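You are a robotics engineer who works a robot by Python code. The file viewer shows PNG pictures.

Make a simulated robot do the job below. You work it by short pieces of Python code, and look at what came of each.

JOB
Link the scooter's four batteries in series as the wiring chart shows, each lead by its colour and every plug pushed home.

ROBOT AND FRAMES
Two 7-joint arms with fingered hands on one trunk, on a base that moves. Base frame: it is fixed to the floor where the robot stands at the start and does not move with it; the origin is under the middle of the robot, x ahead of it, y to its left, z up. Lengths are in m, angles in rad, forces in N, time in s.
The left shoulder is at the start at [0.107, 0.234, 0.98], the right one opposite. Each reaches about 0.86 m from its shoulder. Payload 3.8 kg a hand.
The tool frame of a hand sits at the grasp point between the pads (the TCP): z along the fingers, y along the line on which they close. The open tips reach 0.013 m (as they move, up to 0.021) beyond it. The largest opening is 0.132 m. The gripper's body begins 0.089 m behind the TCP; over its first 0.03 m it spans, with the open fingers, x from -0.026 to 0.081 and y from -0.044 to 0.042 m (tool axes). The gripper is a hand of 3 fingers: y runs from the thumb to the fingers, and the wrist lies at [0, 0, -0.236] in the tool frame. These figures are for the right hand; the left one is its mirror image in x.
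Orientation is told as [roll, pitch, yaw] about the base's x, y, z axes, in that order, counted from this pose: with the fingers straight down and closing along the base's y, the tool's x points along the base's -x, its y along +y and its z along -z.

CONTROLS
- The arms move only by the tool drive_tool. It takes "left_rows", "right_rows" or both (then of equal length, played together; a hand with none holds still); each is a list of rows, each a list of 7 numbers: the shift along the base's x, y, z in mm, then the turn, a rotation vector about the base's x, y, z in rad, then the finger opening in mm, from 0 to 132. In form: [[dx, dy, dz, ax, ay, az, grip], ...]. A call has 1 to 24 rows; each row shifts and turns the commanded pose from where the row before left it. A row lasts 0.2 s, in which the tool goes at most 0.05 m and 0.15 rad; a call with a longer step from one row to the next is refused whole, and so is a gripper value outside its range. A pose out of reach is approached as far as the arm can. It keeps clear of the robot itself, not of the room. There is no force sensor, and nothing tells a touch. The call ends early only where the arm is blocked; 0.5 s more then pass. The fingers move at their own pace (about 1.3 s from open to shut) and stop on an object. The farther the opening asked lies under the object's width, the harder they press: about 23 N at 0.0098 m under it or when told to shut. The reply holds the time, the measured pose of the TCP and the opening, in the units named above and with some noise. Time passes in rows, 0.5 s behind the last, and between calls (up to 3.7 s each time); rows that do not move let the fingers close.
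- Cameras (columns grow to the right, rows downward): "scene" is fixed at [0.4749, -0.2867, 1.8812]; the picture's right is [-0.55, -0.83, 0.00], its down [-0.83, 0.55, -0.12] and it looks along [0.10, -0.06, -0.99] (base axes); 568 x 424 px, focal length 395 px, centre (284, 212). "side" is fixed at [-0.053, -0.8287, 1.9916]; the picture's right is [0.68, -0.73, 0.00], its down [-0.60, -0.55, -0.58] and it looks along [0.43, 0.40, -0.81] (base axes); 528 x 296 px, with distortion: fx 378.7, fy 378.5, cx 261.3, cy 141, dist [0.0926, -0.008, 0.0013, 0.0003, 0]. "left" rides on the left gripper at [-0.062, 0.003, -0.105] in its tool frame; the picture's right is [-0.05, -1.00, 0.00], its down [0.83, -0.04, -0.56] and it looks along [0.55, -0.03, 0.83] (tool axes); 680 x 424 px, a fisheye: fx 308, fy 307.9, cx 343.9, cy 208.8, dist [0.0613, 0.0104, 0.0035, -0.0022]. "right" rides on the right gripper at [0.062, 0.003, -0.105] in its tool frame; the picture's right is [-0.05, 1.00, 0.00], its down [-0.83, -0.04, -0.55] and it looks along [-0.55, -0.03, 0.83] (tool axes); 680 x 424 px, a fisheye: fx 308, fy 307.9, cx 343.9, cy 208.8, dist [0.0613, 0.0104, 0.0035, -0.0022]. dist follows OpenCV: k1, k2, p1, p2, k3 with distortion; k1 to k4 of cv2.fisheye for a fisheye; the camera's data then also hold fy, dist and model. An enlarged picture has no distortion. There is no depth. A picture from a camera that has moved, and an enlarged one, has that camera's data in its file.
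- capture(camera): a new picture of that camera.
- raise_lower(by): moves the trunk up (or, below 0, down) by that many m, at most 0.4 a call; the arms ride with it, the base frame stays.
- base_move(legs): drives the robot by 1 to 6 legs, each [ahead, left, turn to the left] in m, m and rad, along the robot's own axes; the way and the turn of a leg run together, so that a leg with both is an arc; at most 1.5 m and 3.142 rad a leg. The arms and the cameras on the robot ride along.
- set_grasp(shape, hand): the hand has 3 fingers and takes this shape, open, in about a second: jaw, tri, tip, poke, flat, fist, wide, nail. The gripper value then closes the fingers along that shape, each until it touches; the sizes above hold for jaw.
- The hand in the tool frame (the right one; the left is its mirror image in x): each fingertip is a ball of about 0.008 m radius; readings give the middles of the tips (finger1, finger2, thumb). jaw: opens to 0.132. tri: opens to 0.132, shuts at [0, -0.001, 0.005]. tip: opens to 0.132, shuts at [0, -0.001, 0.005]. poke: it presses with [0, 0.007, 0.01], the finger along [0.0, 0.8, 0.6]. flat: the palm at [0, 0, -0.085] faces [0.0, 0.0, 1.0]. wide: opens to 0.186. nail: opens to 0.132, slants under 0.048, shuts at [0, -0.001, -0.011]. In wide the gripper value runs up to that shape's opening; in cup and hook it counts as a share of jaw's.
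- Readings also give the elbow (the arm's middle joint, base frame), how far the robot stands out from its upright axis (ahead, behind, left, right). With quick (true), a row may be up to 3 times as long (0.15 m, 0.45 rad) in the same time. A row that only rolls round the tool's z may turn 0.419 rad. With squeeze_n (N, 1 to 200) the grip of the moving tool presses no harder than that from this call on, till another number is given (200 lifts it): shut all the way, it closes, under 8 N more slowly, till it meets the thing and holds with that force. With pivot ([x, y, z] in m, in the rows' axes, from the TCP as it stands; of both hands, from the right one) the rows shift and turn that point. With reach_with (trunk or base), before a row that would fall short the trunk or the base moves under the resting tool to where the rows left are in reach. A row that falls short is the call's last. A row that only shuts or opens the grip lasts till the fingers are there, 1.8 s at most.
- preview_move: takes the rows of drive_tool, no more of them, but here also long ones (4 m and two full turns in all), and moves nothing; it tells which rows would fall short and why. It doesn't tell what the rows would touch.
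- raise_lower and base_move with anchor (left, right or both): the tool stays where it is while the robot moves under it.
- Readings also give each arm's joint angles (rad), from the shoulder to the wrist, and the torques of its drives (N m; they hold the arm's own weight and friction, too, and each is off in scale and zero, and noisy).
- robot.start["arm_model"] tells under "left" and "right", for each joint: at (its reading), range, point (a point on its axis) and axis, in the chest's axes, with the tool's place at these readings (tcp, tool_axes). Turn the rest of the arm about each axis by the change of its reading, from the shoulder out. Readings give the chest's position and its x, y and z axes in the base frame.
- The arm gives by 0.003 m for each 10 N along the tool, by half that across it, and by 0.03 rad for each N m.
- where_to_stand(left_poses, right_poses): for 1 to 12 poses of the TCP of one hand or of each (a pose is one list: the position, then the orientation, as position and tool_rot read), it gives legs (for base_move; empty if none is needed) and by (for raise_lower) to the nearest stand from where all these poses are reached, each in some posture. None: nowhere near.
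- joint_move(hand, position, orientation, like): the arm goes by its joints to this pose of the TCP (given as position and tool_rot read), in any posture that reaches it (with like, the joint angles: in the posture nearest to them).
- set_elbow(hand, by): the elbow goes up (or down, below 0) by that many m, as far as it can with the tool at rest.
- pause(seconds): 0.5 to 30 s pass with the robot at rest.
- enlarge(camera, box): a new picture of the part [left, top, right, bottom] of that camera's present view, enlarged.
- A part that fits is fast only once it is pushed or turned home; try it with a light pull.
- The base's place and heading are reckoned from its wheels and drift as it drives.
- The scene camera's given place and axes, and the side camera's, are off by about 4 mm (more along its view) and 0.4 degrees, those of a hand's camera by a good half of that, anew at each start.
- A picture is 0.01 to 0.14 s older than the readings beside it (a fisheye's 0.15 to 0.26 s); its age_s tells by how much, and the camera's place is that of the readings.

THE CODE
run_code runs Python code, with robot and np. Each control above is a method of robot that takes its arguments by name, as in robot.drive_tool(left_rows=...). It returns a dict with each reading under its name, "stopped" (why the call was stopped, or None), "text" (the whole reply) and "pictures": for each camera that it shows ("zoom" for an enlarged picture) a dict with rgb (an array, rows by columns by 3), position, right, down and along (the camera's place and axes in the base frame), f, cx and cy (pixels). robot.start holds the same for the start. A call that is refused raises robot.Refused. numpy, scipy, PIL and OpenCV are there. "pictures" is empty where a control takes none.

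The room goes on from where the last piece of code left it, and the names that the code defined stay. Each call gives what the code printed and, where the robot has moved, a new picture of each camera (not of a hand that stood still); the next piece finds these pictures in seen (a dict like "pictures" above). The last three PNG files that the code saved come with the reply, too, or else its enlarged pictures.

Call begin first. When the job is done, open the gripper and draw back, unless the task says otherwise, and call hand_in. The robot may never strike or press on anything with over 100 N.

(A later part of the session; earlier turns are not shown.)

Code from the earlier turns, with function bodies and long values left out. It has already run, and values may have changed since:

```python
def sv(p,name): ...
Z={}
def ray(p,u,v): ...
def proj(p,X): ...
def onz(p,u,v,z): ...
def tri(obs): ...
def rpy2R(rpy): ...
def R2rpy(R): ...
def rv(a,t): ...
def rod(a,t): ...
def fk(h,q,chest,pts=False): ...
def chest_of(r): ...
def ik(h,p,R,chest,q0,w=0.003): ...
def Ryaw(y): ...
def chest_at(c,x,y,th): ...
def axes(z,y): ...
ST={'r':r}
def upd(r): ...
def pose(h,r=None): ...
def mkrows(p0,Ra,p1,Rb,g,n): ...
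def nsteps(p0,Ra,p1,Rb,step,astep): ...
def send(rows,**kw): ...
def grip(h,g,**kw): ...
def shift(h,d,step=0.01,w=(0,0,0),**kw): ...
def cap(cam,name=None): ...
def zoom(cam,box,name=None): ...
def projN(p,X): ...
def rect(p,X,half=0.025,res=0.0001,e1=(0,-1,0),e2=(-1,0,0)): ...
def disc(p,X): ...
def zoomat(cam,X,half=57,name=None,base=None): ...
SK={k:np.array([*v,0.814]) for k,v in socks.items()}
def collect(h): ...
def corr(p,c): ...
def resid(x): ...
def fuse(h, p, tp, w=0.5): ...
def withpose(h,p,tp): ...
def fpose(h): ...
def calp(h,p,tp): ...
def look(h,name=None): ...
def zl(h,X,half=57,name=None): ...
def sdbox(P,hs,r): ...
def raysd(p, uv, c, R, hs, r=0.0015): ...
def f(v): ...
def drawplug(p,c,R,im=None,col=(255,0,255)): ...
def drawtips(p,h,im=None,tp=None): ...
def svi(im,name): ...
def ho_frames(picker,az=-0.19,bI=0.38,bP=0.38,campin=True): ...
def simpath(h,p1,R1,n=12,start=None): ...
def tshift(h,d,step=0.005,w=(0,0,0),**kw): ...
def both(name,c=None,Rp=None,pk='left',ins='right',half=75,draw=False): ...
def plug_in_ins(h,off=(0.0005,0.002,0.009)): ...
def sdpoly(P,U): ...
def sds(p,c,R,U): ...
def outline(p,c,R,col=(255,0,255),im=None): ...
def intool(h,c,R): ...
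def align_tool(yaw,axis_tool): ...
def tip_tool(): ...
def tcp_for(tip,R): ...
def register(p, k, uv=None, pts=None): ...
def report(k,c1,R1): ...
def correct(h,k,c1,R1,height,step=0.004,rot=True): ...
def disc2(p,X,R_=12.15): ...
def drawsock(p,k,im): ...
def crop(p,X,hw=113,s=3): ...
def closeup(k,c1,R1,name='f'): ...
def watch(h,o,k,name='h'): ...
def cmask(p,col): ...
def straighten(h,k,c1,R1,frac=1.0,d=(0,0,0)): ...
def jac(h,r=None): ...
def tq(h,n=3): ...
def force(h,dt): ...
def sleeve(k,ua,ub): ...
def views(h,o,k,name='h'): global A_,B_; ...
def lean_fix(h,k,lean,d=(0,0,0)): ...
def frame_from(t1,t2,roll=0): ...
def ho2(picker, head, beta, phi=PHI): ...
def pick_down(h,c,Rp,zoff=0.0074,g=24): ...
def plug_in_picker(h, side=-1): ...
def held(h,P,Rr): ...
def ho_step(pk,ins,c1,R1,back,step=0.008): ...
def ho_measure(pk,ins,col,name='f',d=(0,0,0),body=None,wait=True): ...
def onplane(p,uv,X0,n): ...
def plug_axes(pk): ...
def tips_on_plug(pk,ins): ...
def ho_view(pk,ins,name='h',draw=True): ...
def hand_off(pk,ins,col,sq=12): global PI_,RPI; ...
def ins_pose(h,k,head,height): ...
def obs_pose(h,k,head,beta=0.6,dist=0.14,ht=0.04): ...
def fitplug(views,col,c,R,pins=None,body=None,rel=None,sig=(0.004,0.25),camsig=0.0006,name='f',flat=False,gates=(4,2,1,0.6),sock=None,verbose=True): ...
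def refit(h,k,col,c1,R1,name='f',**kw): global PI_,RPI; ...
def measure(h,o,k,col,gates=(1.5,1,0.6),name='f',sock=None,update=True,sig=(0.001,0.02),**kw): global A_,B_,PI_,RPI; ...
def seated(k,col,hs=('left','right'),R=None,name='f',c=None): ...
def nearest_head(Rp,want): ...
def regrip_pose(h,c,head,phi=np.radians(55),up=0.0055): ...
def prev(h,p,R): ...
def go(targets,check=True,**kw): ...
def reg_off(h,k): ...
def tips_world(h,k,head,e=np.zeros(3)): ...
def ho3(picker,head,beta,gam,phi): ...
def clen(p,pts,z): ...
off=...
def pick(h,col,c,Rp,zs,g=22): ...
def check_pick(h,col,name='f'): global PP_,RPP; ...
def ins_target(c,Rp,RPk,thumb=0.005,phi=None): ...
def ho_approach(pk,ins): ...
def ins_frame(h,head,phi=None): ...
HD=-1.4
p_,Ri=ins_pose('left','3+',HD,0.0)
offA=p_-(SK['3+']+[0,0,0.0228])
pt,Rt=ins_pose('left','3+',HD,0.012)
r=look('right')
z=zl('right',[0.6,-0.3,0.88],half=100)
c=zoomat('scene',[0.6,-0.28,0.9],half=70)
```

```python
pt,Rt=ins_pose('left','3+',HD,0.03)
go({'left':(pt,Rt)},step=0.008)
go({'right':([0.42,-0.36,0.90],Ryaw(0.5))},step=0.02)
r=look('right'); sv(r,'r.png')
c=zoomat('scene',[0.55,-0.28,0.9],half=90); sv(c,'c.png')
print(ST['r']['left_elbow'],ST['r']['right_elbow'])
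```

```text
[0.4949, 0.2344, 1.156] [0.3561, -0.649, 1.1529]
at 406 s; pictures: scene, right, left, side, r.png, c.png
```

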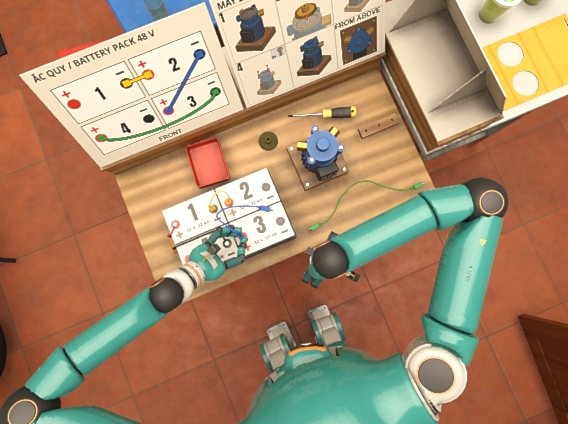

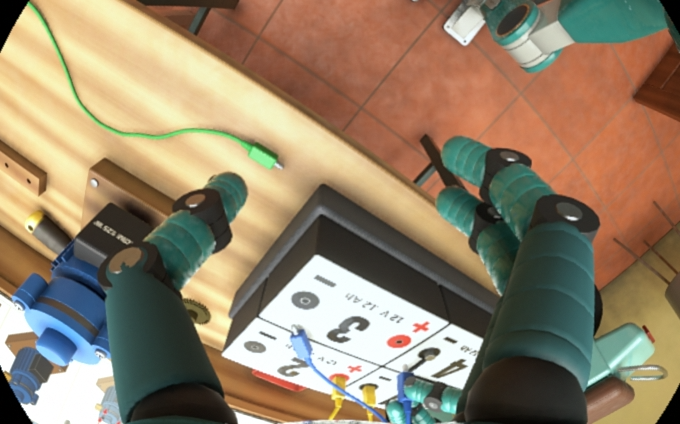

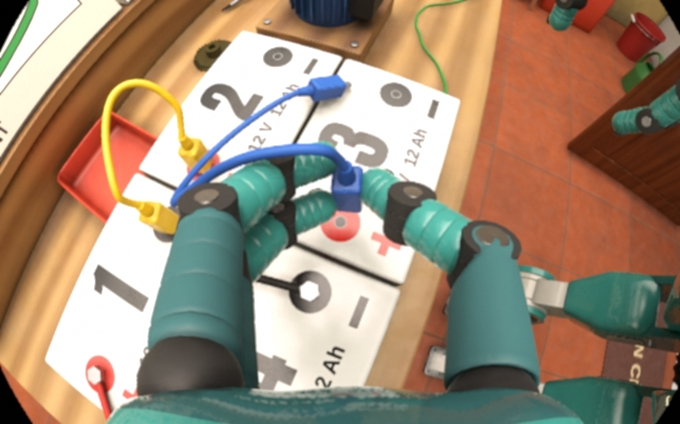

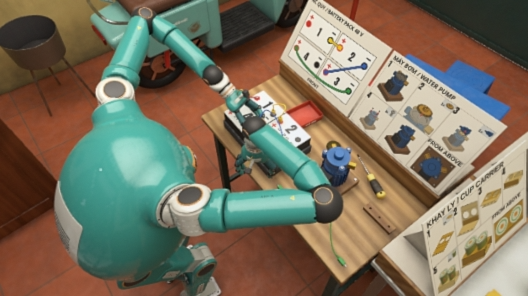

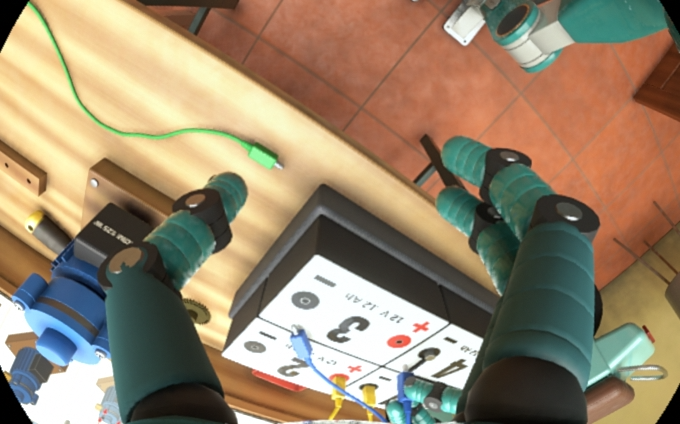

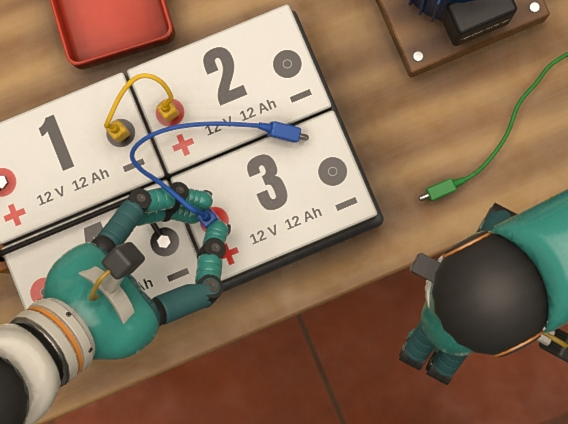

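```python
go({'right':([0.445,-0.30,0.865],Ryaw(0.45))},step=0.015)
pt,Rt=ins_pose('left','3+',HD,0.012)
go({'left':(pt,Rt)},step=0.006)
c1,R1=measure('left','right','3+','blue',gates=(2.5,1.5,1,0.6),sig=(0.002,0.05))
tips_world('left','3+',HD)
```

```text
disc n 180 of 180 res 0.03
  reg 3+ [-0.64  0.69 -0.42]
  disc n 91 of 95 res 0.04
  reg 3+ [-0.12  0.17 -0.06]
fit pts [141, 121] cost 36.3 sd mm [0.27 0.23 0.31] rad [0.009 0.005 0.004] cam shift [ 0.2 -0.  -0.1 -0.2  0.   0.1]
tip-socket mm [-2.16 -1.35  9.45] axis [-0.07   0.007 -0.998] tilt deg 4.0
in hand [4.  0.7 8.1] [ 0.81  -0.061  0.584] 0.0082 tq [14.38, 4.68, 7.72, -0.33, 0.07, -0.9, -0.2] tcp [ 0.5771 -0.2231  0.88  ]
[[-0.0116, 0.0122, 0.0052], [0.0122, 0.0126, 0.0054], [0.0003, -0.0118, 0.0041]]
tips (height, along, left) mm [[46.4, 8.6, 10.9], [27.3, -5.5, 11.2], [37.7, 0.6, -13.2]]
at 409 s; pictures: scene, right, left, side, f.png
```

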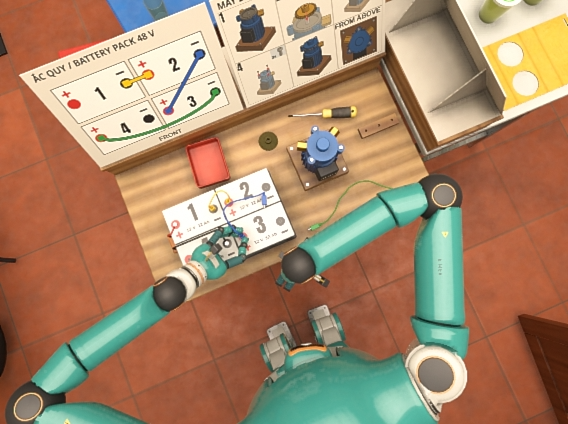

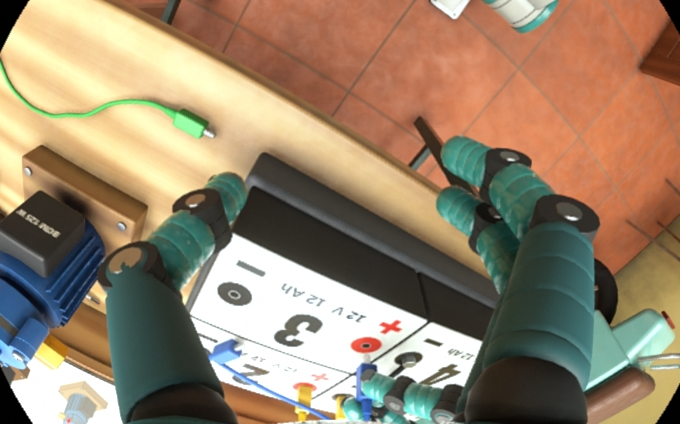

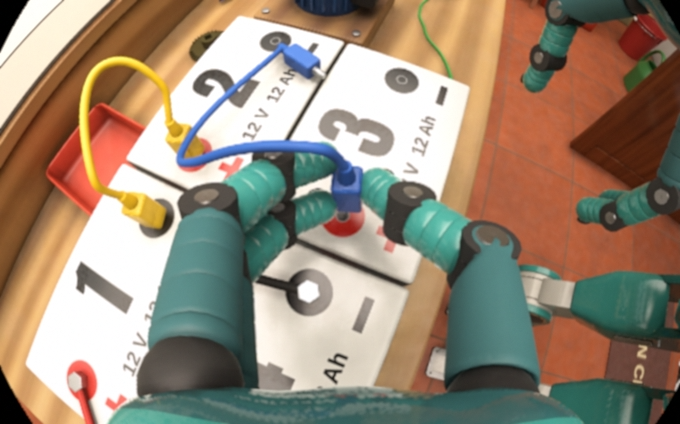

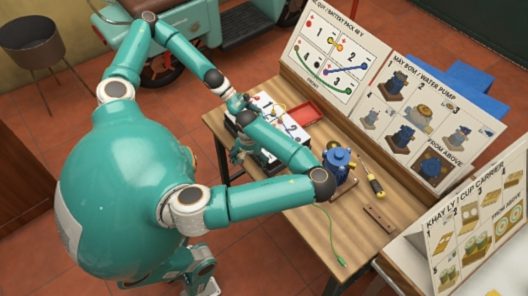

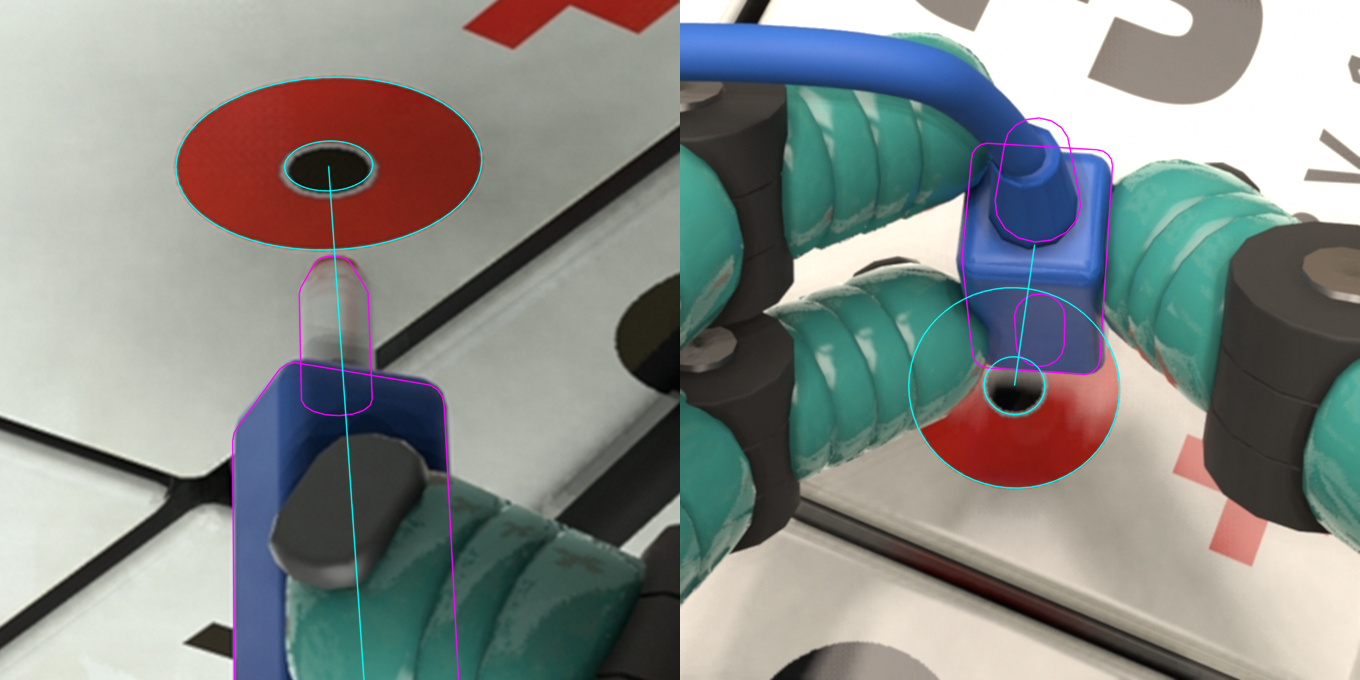

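```python
correct('left','3+',c1,R1,0.003,step=0.003)
c1,R1=measure('left','right','3+','blue',gates=(1.5,1,0.6),sig=(0.002,0.05))
tips_world('left','3+',HD)
```

```text
disc n 168 of 171 res 0.04
  reg 3+ [-0.63  0.65 -0.44]
  disc n 74 of 76 res 0.03
  reg 3+ [-0.25 -0.24  0.07]
fit pts [132, 109] cost 28.9 sd mm [0.27 0.23 0.3 ] rad [0.011 0.006 0.004] cam shift [ 0.2 -0.1 -0.2 -0.2  0.1  0.2]
tip-socket mm [-0.06 -0.62  3.28] axis [-0.019 -0.007 -1.   ] tilt deg 1.2
in hand [4.4 0.5 8.5] [ 0.806 -0.083  0.586] 0.0082 tq [13.6, 5.38, 7.69, -0.28, 0.01, -0.86, -0.21] tcp [ 0.5777 -0.2215  0.8741]
[[-0.0116, 0.0122, 0.0052], [0.0122, 0.0126, 0.0054], [0.0003, -0.0118, 0.0041]]
tips (height, along, left) mm [[41.6, 7.0, 11.3], [22.3, -6.8, 12.9], [31.1, -0.9, -12.1]]
at 410 s; pictures: scene, left, side, f.png
```

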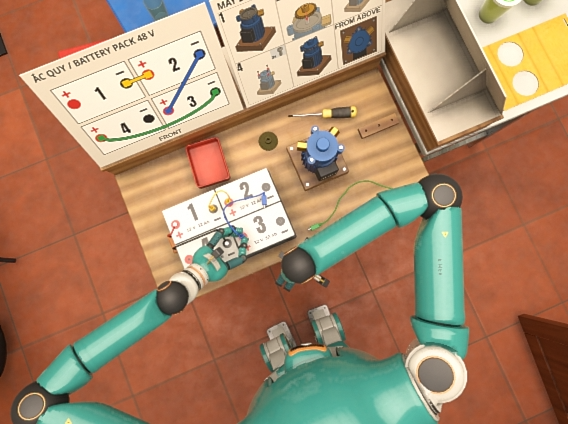

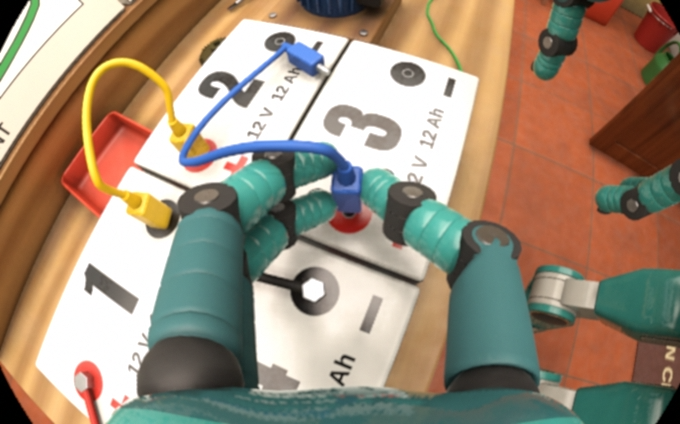

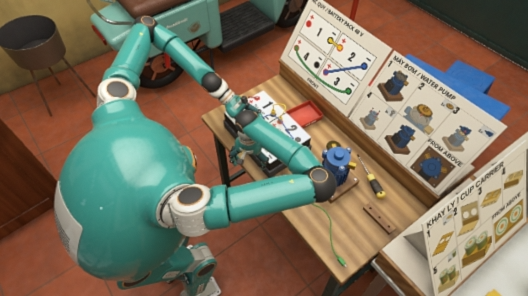

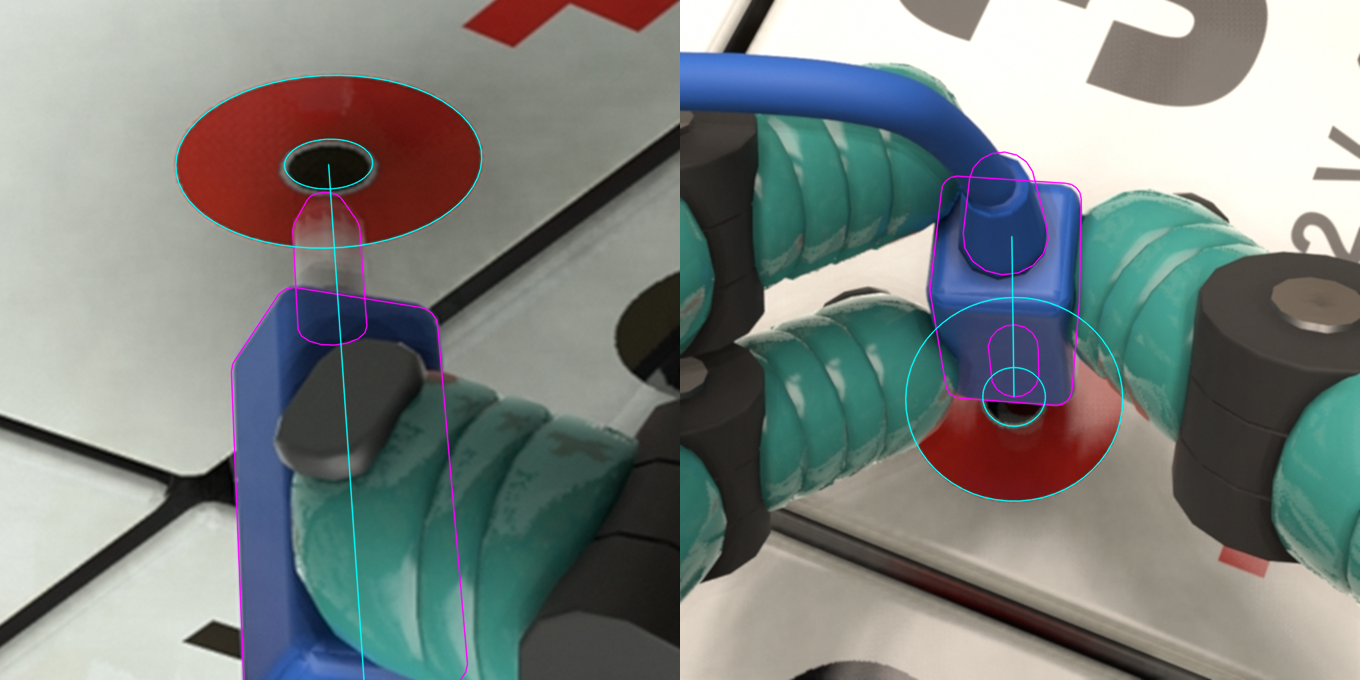

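```python
c2,R2=correct('left','3+',c1,R1,0.0015,step=0.002)
shift('left',[0,0,-0.0055],step=0.002)
c1,R1=measure('left','right','3+','blue',gates=(1.5,1,0.6),sig=(0.002,0.05))
tips_world('left','3+',HD)
```

```text
disc n 151 of 151 res 0.03
  reg 3+ [-0.64  0.69 -0.43]
  disc n 58 of 60 res 0.03
  reg 3+ [-0.35  0.4  -0.18]
fit pts [122, 88] cost 22.8 sd mm [0.27 0.23 0.3 ] rad [0.011 0.007 0.004] cam shift [ 0.  -0.2 -0.2 -0.   0.2  0.2]
tip-socket mm [ 0.51  0.04 -2.62] axis [-0.023 -0.002 -1.   ] tilt deg 1.3
in hand [4.3 0.7 8.5] [ 0.806 -0.107  0.583] 0.0079 tq [11.51, 5.3, 5.78, -0.27, 0.21, -0.18, -0.22] tcp [ 0.5781 -0.2217  0.8683]
[[-0.0116, 0.0122, 0.0052], [0.0122, 0.0126, 0.0054], [0.0003, -0.0118, 0.0041]]
tips (height, along, left) mm [[36.1, 7.2, 11.5], [16.8, -6.6, 13.5], [25.1, -0.6, -11.7]]
at 412 s; pictures: scene, left, side, f.png
```

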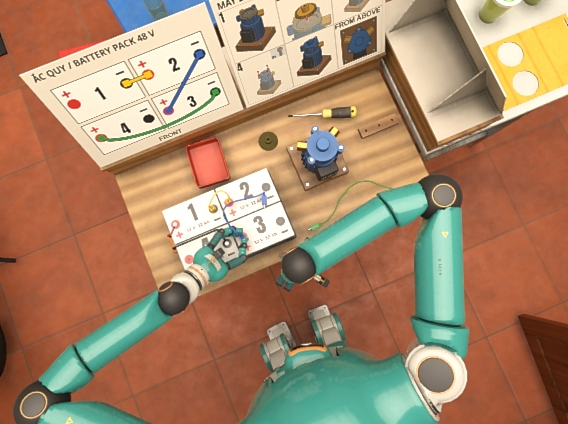

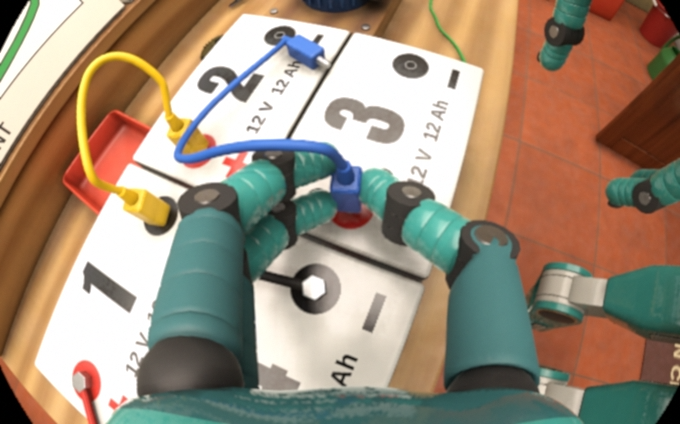

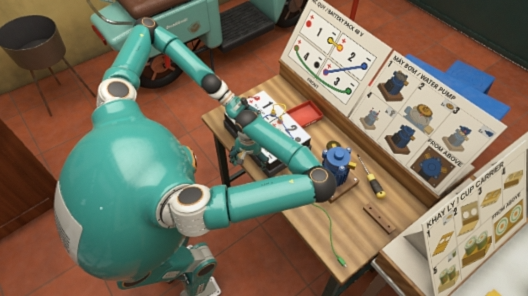

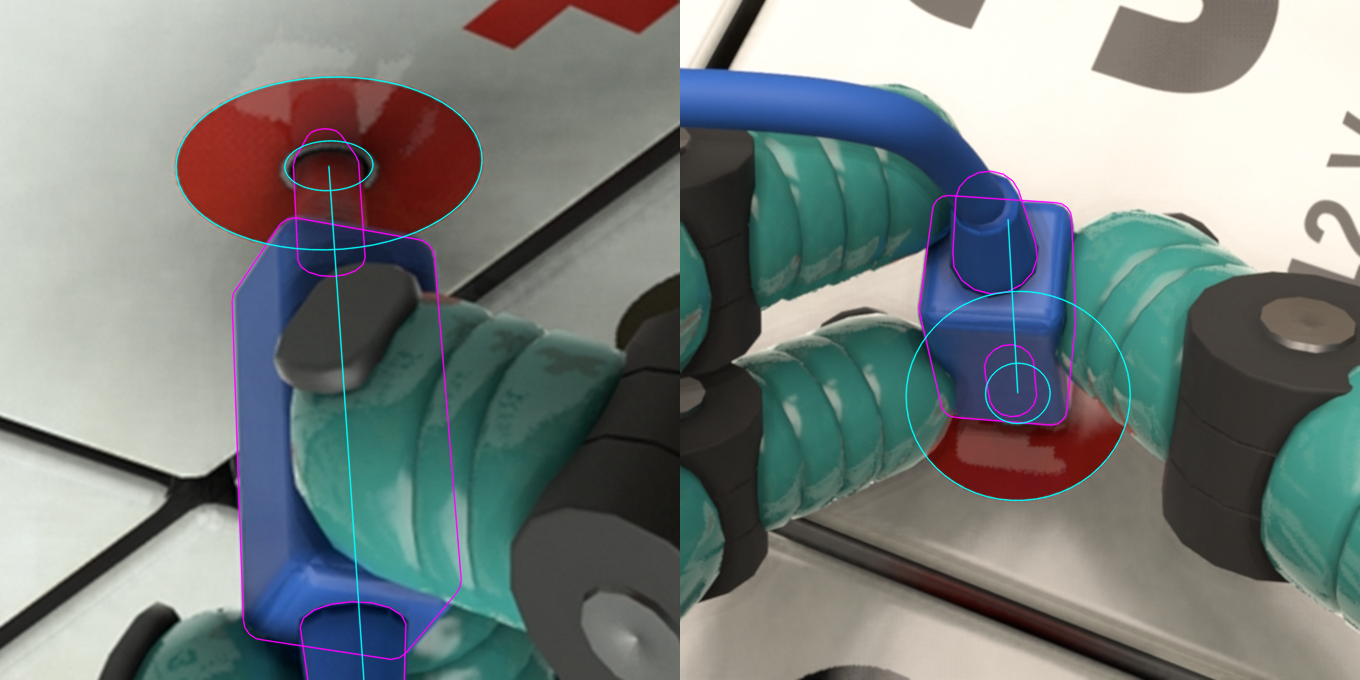

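```python
lean_fix('left','3+',(-R1[0,0],-R1[1,0]))
shift('left',[0,0,-0.005],step=0.002)
c1,R1=measure('left','right','3+','blue',gates=(1.5,1,0.6),sig=(0.002,0.05))
tips_world('left','3+',HD)
```

```text
disc n 141 of 141 res 0.04
  reg 3+ [-0.62  0.72 -0.38]
  disc n 53 of 55 res 0.03
  reg 3+ [-1.3   0.15 -0.22]
fit pts [118, 95] cost 22.2 sd mm [0.27 0.23 0.31] rad [0.011 0.006 0.004] cam shift [ 0.  -0.2 -0.2 -0.   0.2  0.2]
tip-socket mm [ 0.52  0.09 -4.85] axis [ 0.009  0.007 -1.   ] tilt deg 0.7
in hand [4.2 0.9 8.3] [ 0.811 -0.103  0.576] 0.0078 tq [8.62, 4.98, 2.44, -0.2, 0.54, 0.88, -0.21] tcp [ 0.578  -0.2216  0.8659]
[[-0.0116, 0.0122, 0.0052], [0.0122, 0.0126, 0.0054], [0.0003, -0.0118, 0.0041]]
tips (height, along, left) mm [[34.0, 7.2, 11.1], [14.7, -6.6, 13.8], [22.3, -0.7, -11.7]]
at 414 s; pictures: scene, left, side, f.png
```

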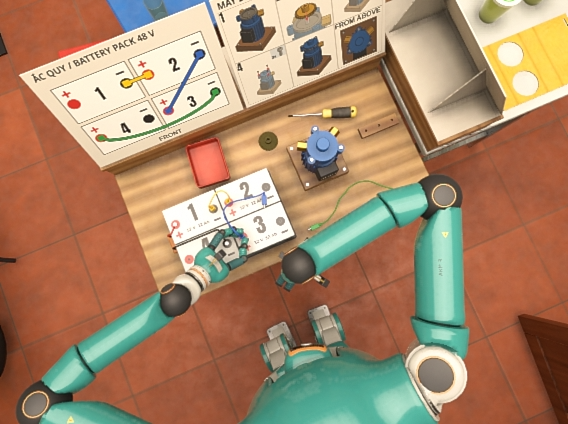

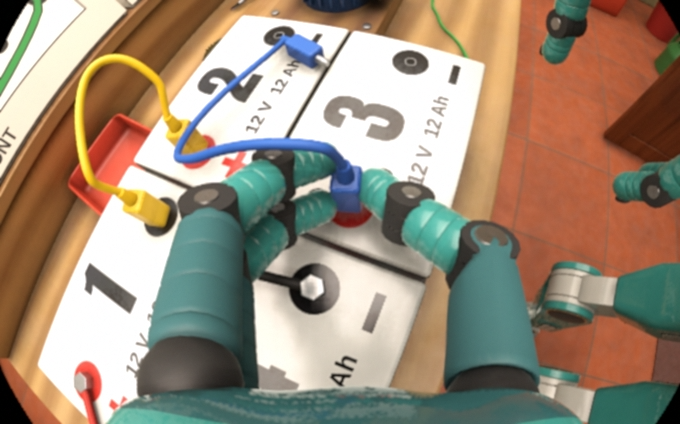

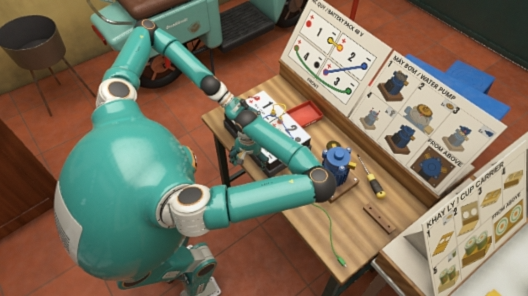

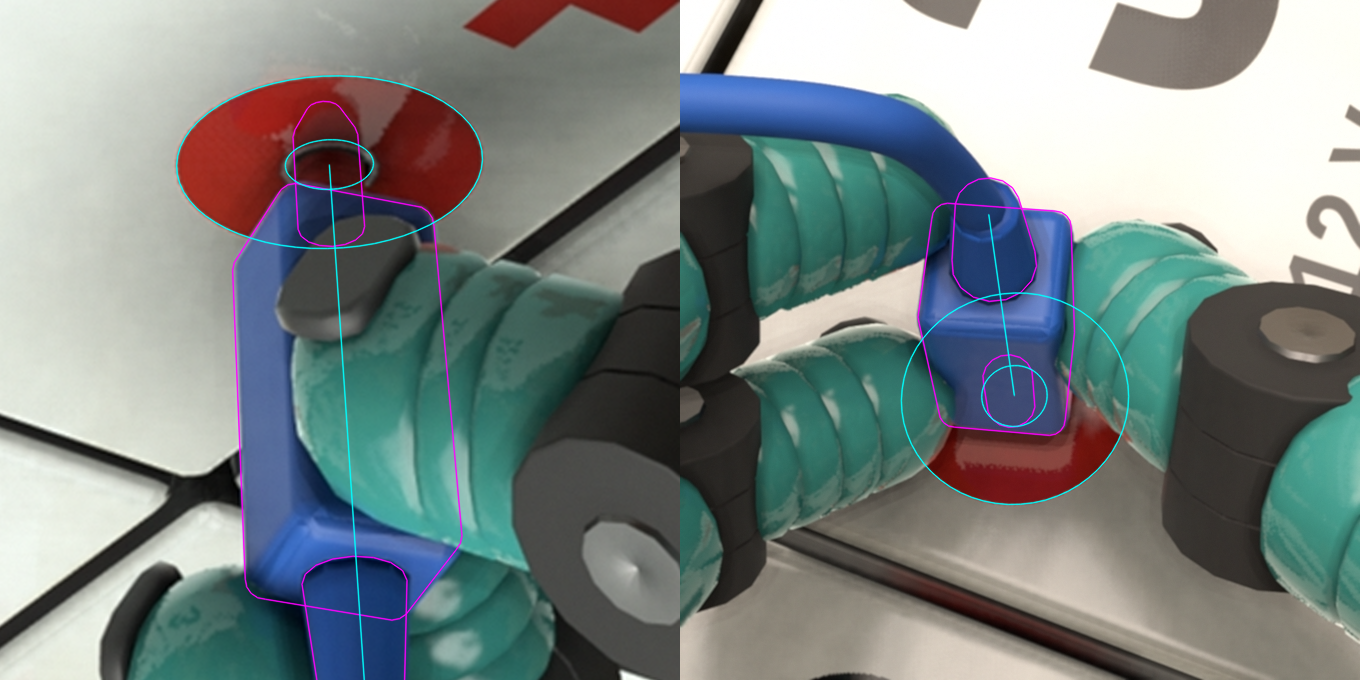

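```python
shift('left',[0,0,-0.006],step=0.002)
c1,R1=measure('left','right','3+','blue',gates=(1.5,1,0.6),sig=(0.002,0.05))
tips_world('left','3+',HD)
```

```text
disc n 110 of 117 res 0.04
  reg 3+ [-0.62  0.69 -0.39]
  disc n 42 of 48 res 0.03
  reg 3+ [ 0.21 -0.44  0.2 ]
fit pts [102, 94] cost 23.6 sd mm [0.28 0.23 0.33] rad [0.012 0.007 0.004] cam shift [-0.  -0.3 -0.2  0.   0.3  0.2]
tip-socket mm [ 0.79  0.17 -9.41] axis [ 0.013  0.005 -1.   ] tilt deg 0.8
in hand [4.3 1.  9.1] [ 0.811 -0.1    0.576] 0.0086 tq [8.17, 5.53, 1.6, -0.48, 0.57, 1.31, -0.19] tcp [ 0.5763 -0.2204  0.8614]
[[-0.0116, 0.0122, 0.0052], [0.0122, 0.0126, 0.0054], [0.0003, -0.0118, 0.0041]]
tips (height, along, left) mm [[29.6, 5.6, 9.7], [10.3, -8.0, 12.3], [17.9, -2.2, -13.1]]
at 415 s; pictures: scene, left, side, f.png
```

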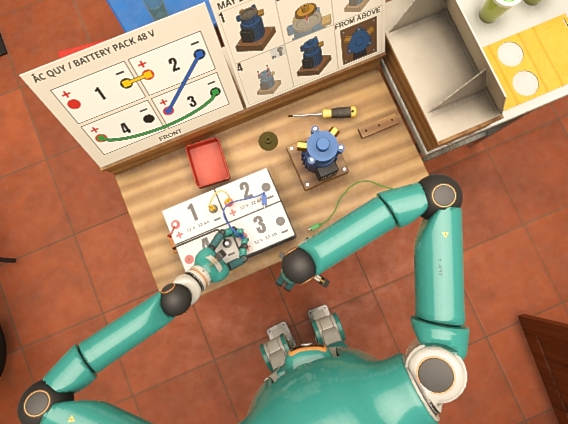

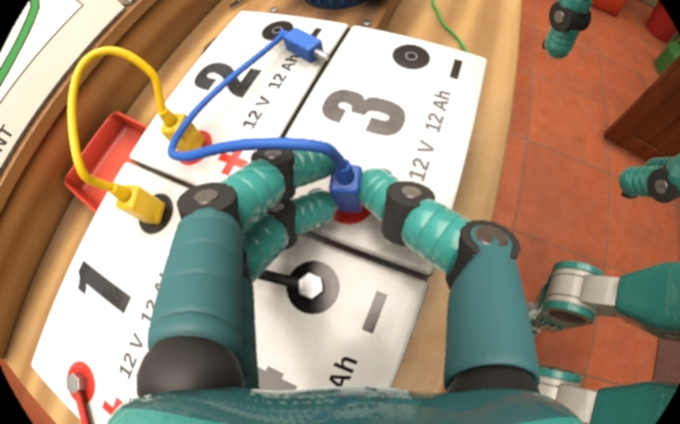

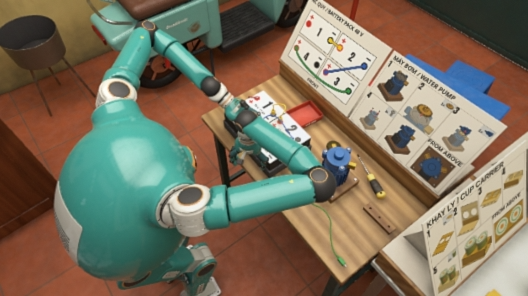

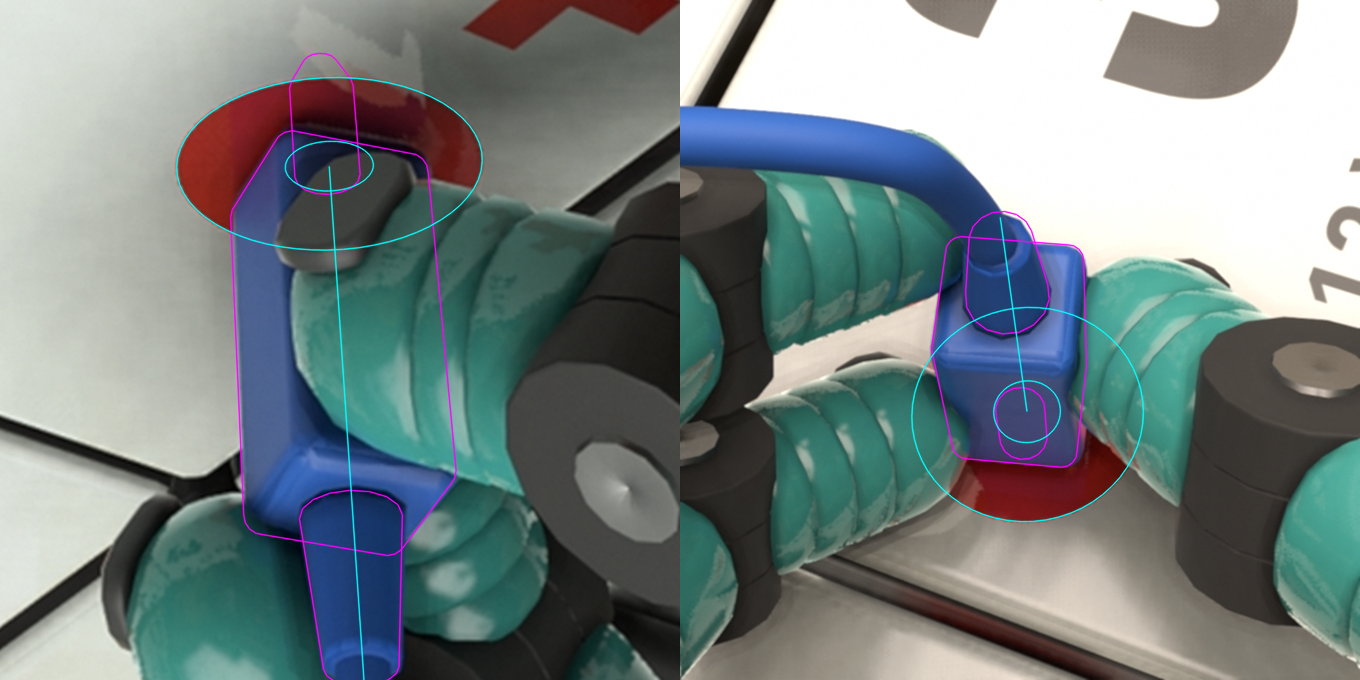

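```python
shift('left',[0,0,-0.004],step=0.002)
c1,R1=measure('left','right','3+','blue',gates=(1.5,1,0.6),sig=(0.002,0.05),sock='3+')
tips_world('left','3+',HD)
```

```text
disc n 109 of 112 res 0.04
  reg 3+ [-0.43  0.67 -0.12]
  disc n 45 of 50 res 0.03
  reg 3+ [ 0.05 -0.35  0.15]
fit pts [97, 96] cost 20.6 sd mm [0.19 0.17 0.31] rad [0.012 0.006 0.004] cam shift [-0.1 -0.2 -0.3 -0.2  0.2  0.2]
tip-socket mm [ 0.32  0.09 -9.56] axis [ 0.013  0.008 -1.   ] tilt deg 0.9
in hand [3.8 1.1 8.3] [ 0.815 -0.104  0.57 ] 0.0083 tq [4.14, 5.15, -2.42, -0.45, 1.03, 2.4, -0.17] tcp [ 0.5761 -0.221   0.8604]
[[-0.0121, 0.0132, 0.0054], [0.0122, 0.0126, 0.0048], [0.0, -0.0108, 0.0038]]
tips (height, along, left) mm [[29.1, 6.6, 10.3], [9.6, -7.9, 12.1], [17.3, -1.8, -12.4]]
at 417 s; pictures: scene, side, f.png
```

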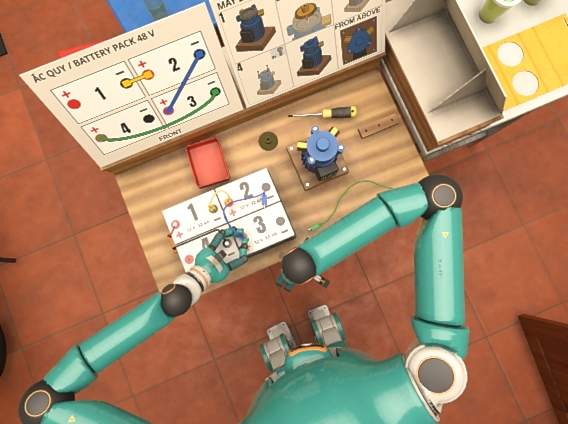

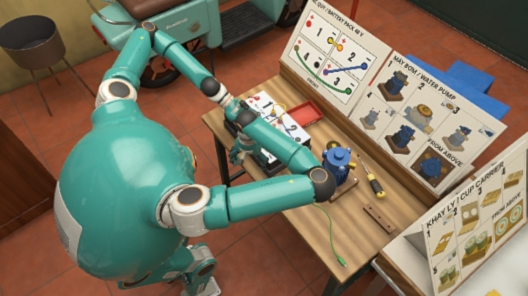

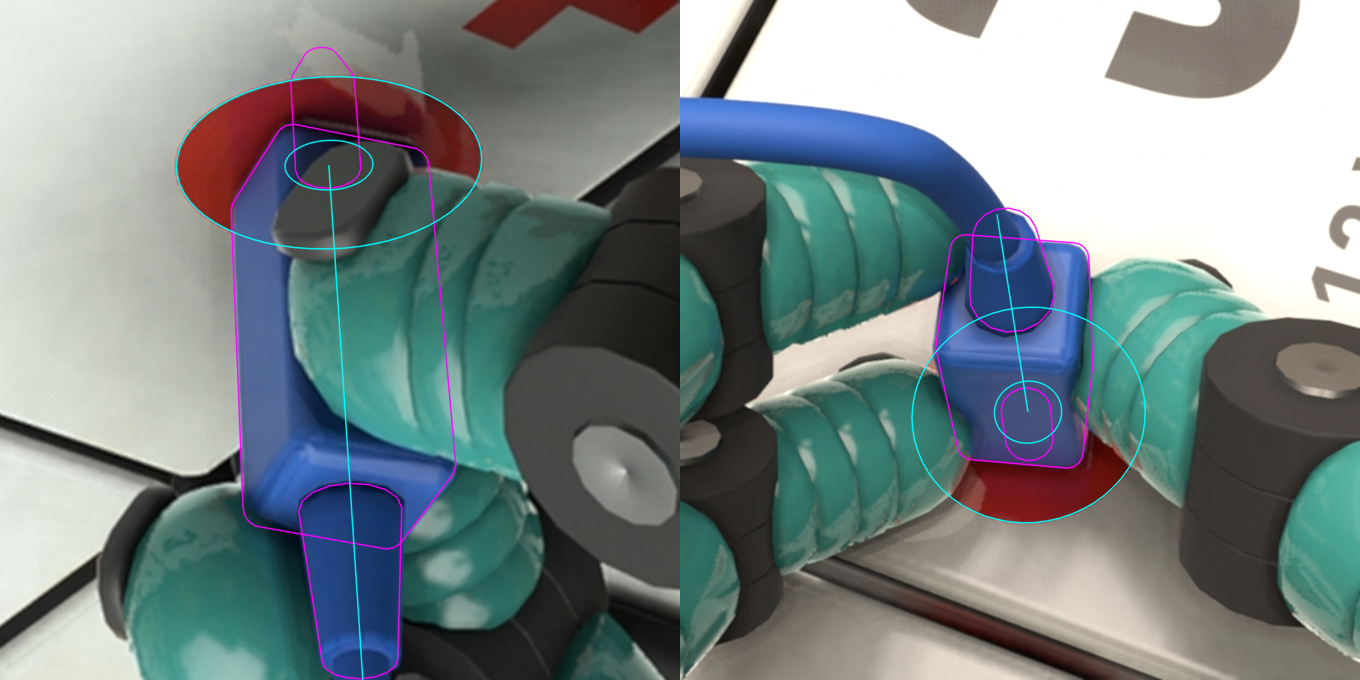

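```python
shift('left',[0,0,0.0065],step=0.002); print(tq('left',1), fpose('left')[0])
grip('left',16); grip('left',30); print(fpose('left')[0])
shift('left',[0,0,0.004],step=0.002)
tshift('left',[0,0,-0.06],step=0.008)
upd(robot.pause(seconds=0.5))
cs,Rs=seated('3+','blue',R=R1)
c=zoomat('scene',[0.62,-0.28,0.85],half=70); sv(c,'c.png'); Z['c5']=c
```

```text
[ 9.82  4.76  3.93 -0.08  0.39  0.31 -0.2 ] [ 0.5768 -0.2222  0.8603]
[ 0.5769 -0.2213  0.8581]
  disc n 138 of 140 res 0.03
  reg 3+ [-0.05  0.1  -0.07]
  disc n 135 of 135 res 0.03
  reg 3+ [ 0.31 -0.13  0.36]
3+ score 382 front face over the top mm 0.5
tip-socket mm [ 0.57  0.19 -9.45] axis [ 0.02  0.01 -1.  ] tilt deg 1.3
at 424 s; pictures: scene, left, side, f.png, c.png
```

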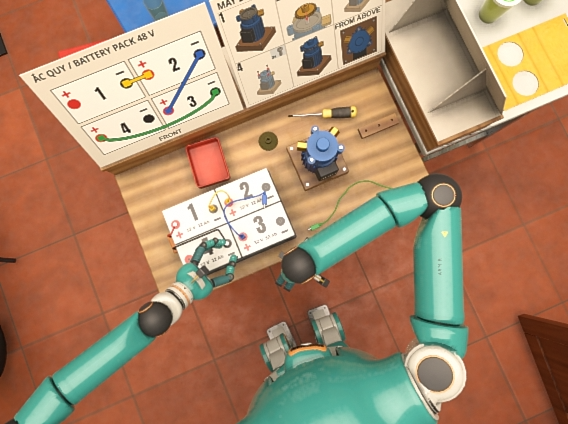

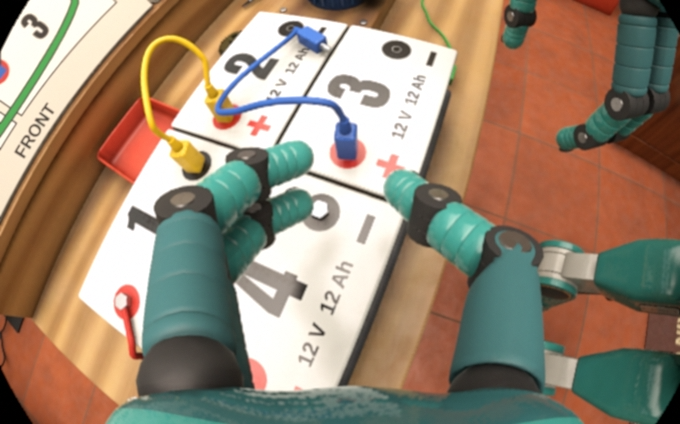

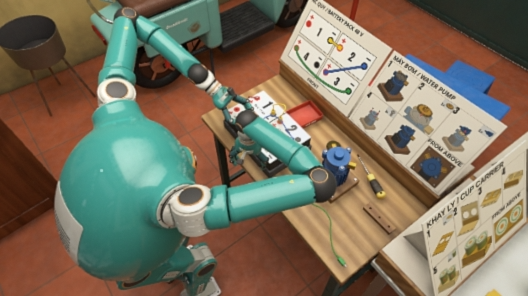

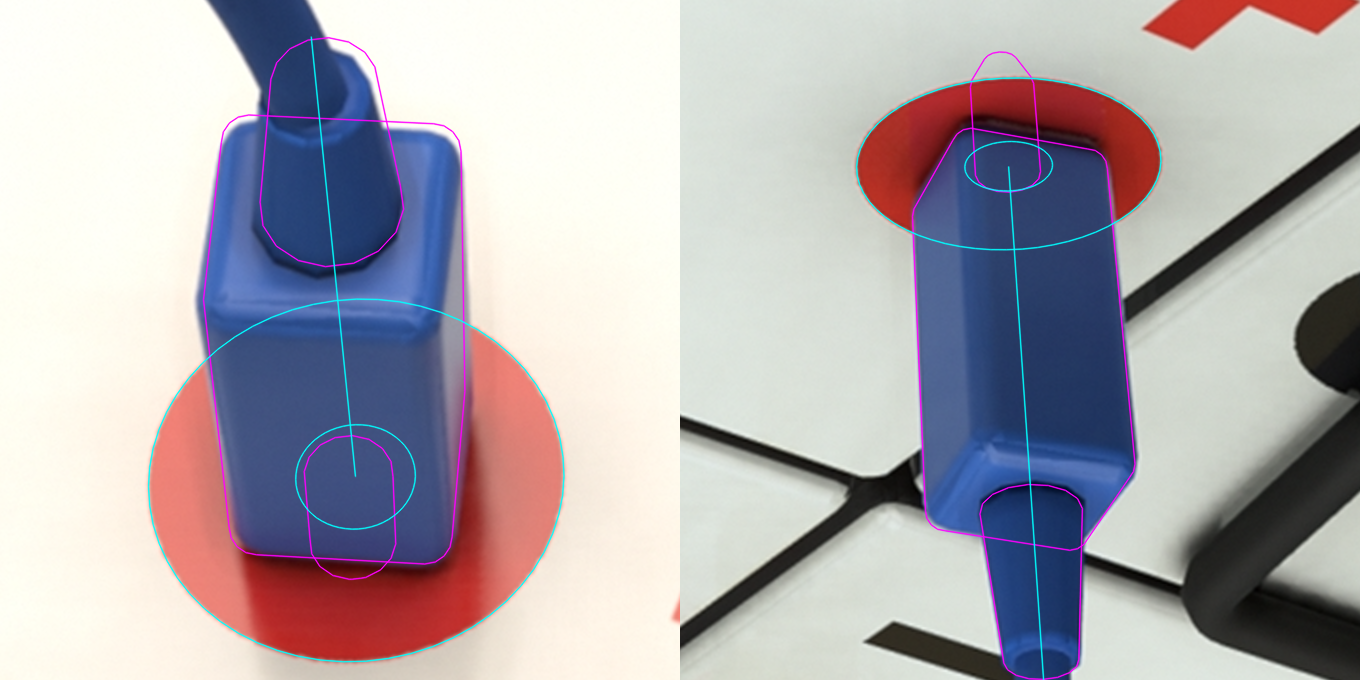

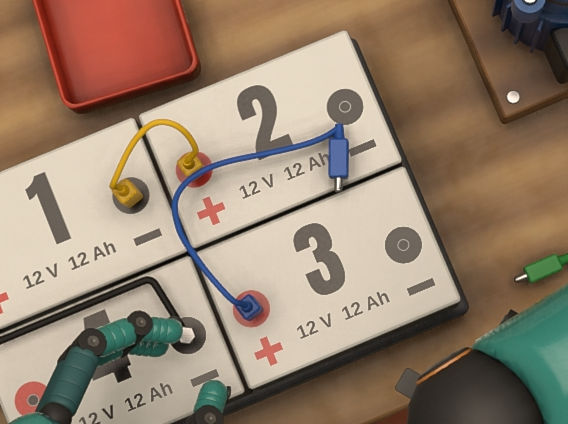

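```python
V=[register(zl(h,SK['3+']+[0,0,0.015],half=57),'3+') for h in ('left','right')]
for cs_,sk in ((0.0002,None),(0.0005,None)):
    c1,R1=fitplug(V,'blue',cs,Rs,camsig=cs_,gates=(1.5,1,0.6,0.6),name=None,sock=sk,sig=(0.003,0.3)); report('3+',c1,R1)
im=[]
for p in V:
    a=crop(p,SK['3+']+[0,0,0.014],170,2); im.append(drawsock(a,'3+',outline(a,c1,R1)))
svi(np.hstack(im),'f')
m,occ=cmask(V[0],'blue'); svi(np.hstack([np.dstack([m*255 if m.max()==1 else m]*3).astype('uint8'),np.asarray(V[0]['rgb']).astype('uint8')]),'m')
```

```text
disc n 138 of 140 res 0.03
  reg 3+ [-0.05  0.1  -0.06]
  disc n 135 of 135 res 0.03
  reg 3+ [ 0.3  -0.12  0.36]
fit pts [119, 153] cost 35.2 sd mm [0.19 0.16 0.22] rad [0.009 0.005 0.003] cam shift [-0.   0.2  0.1  0.  -0.2 -0.1]
tip-socket mm [ 0.92  0.32 -9.48] axis [ 0.025  0.012 -1.   ] tilt deg 1.6
fit pts [121, 153] cost 32.3 sd mm [0.41 0.39 0.45] rad [0.009 0.005 0.003] cam shift [ 0.1  0.7  0.7 -0.2 -0.7 -0.6]
tip-socket mm [  1.08  -0.06 -10.41] axis [ 0.017  0.008 -1.   ] tilt deg 1.1
at 424 s; pictures: f.png, m.png
```

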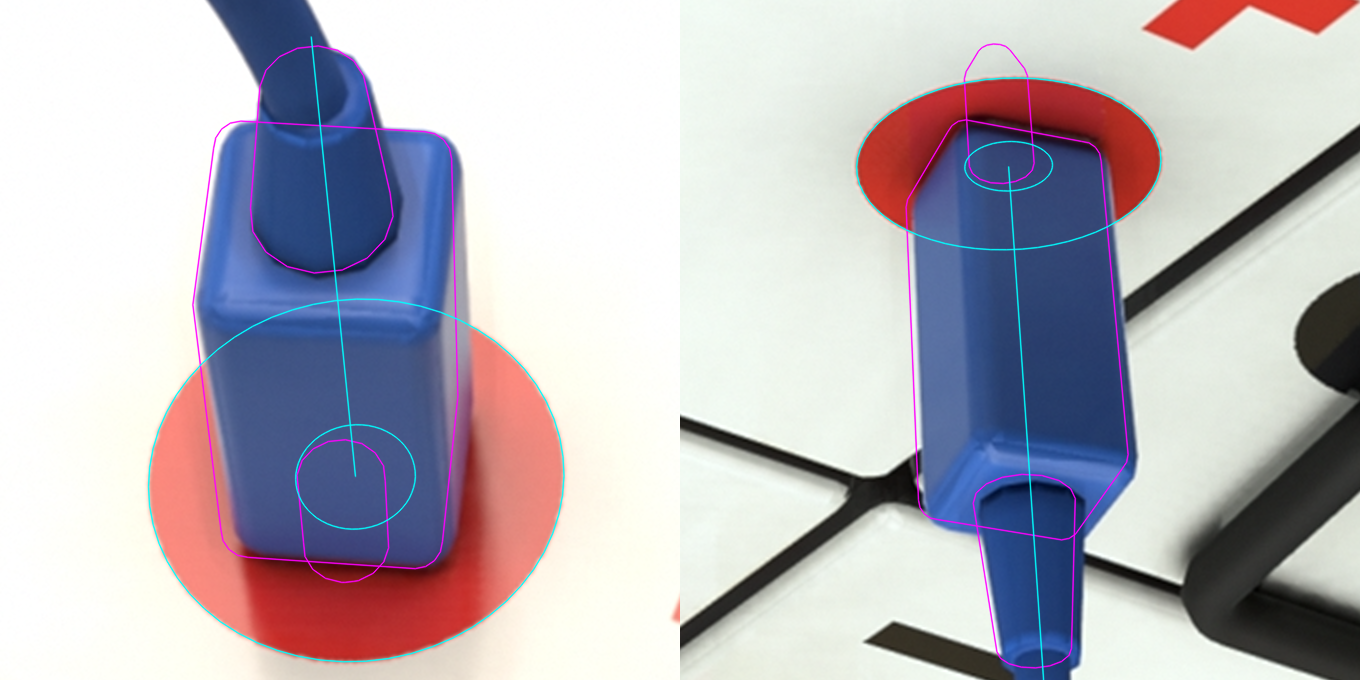

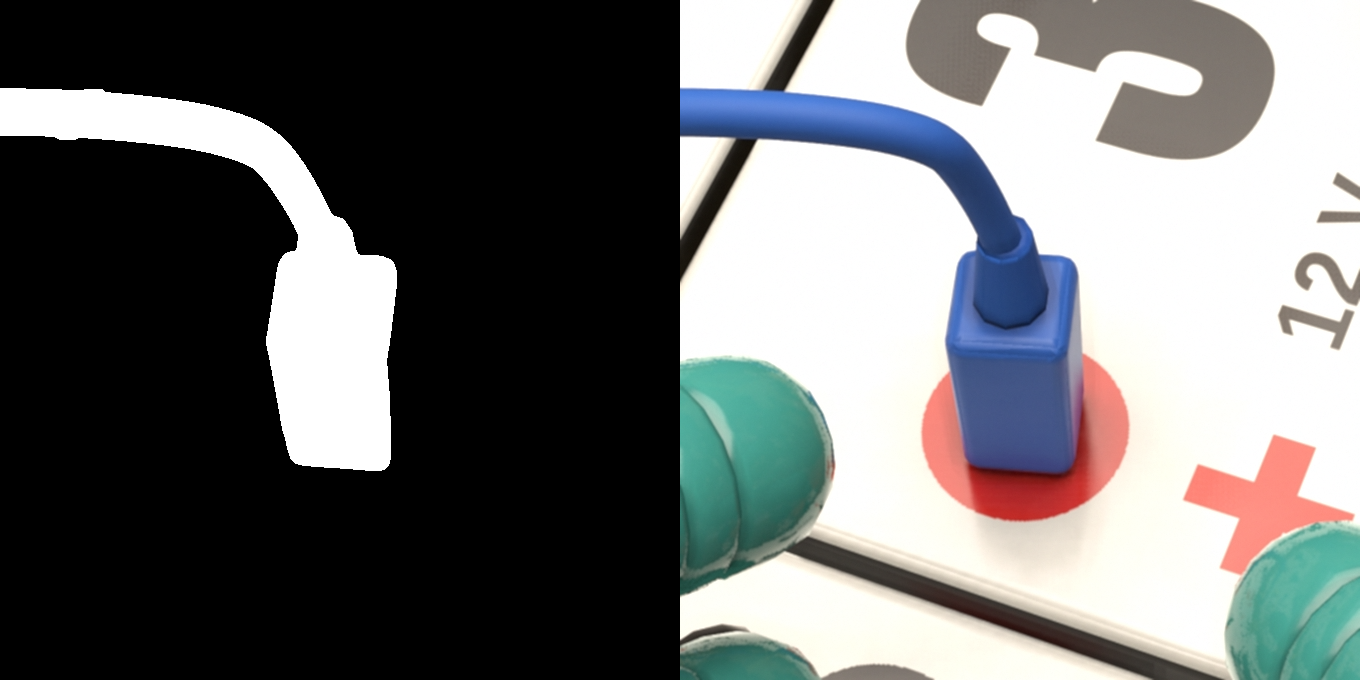

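```python
TOP=0.8396
print(off)
cB=onz(Z['c5'],338,158,TOP+0.009)+off; tB=onz(Z['c5'],338,191,TOP+0.006)+off; rB=onz(Z['c5'],338,124,TOP+0.008)+off
print(cB,tB,rB, onz(Z['c5'],345,106,TOP)+off, SK['2-'])
za=zl('left',cB,half=40); zb=zl('right',cB,half=40)
cB,RB_=frame_from(tB,rB)
c1,R1=fitplug([za,zb],'blue',cB,RB_,camsig=0.0006,gates=(5,3,2,1,0.6),sig=(0.004,0.4)); print(c1,R1)
```

```text
[-0.0028  0.0012  0.    ]
[ 0.6289 -0.3268  0.8486] [ 0.6112 -0.315   0.8456] [ 0.6479 -0.3391  0.8476] [ 0.6568 -0.3499  0.8396] [ 0.6566 -0.3503  0.8396]
fit pts [127, 115] cost 23.8 sd mm [0.53 0.49 0.5 ] rad [0.016 0.004 0.004] cam shift [-0.1  0.2 -0.1  0.1 -0.1  0.1]
[ 0.6285 -0.3276  0.8461] [[-0.8229 -0.5679 -0.0176]
 [ 0.5681 -0.823  -0.0028]
 [-0.0129 -0.0123  0.9998]]
at 424 s; pictures: f.png
```

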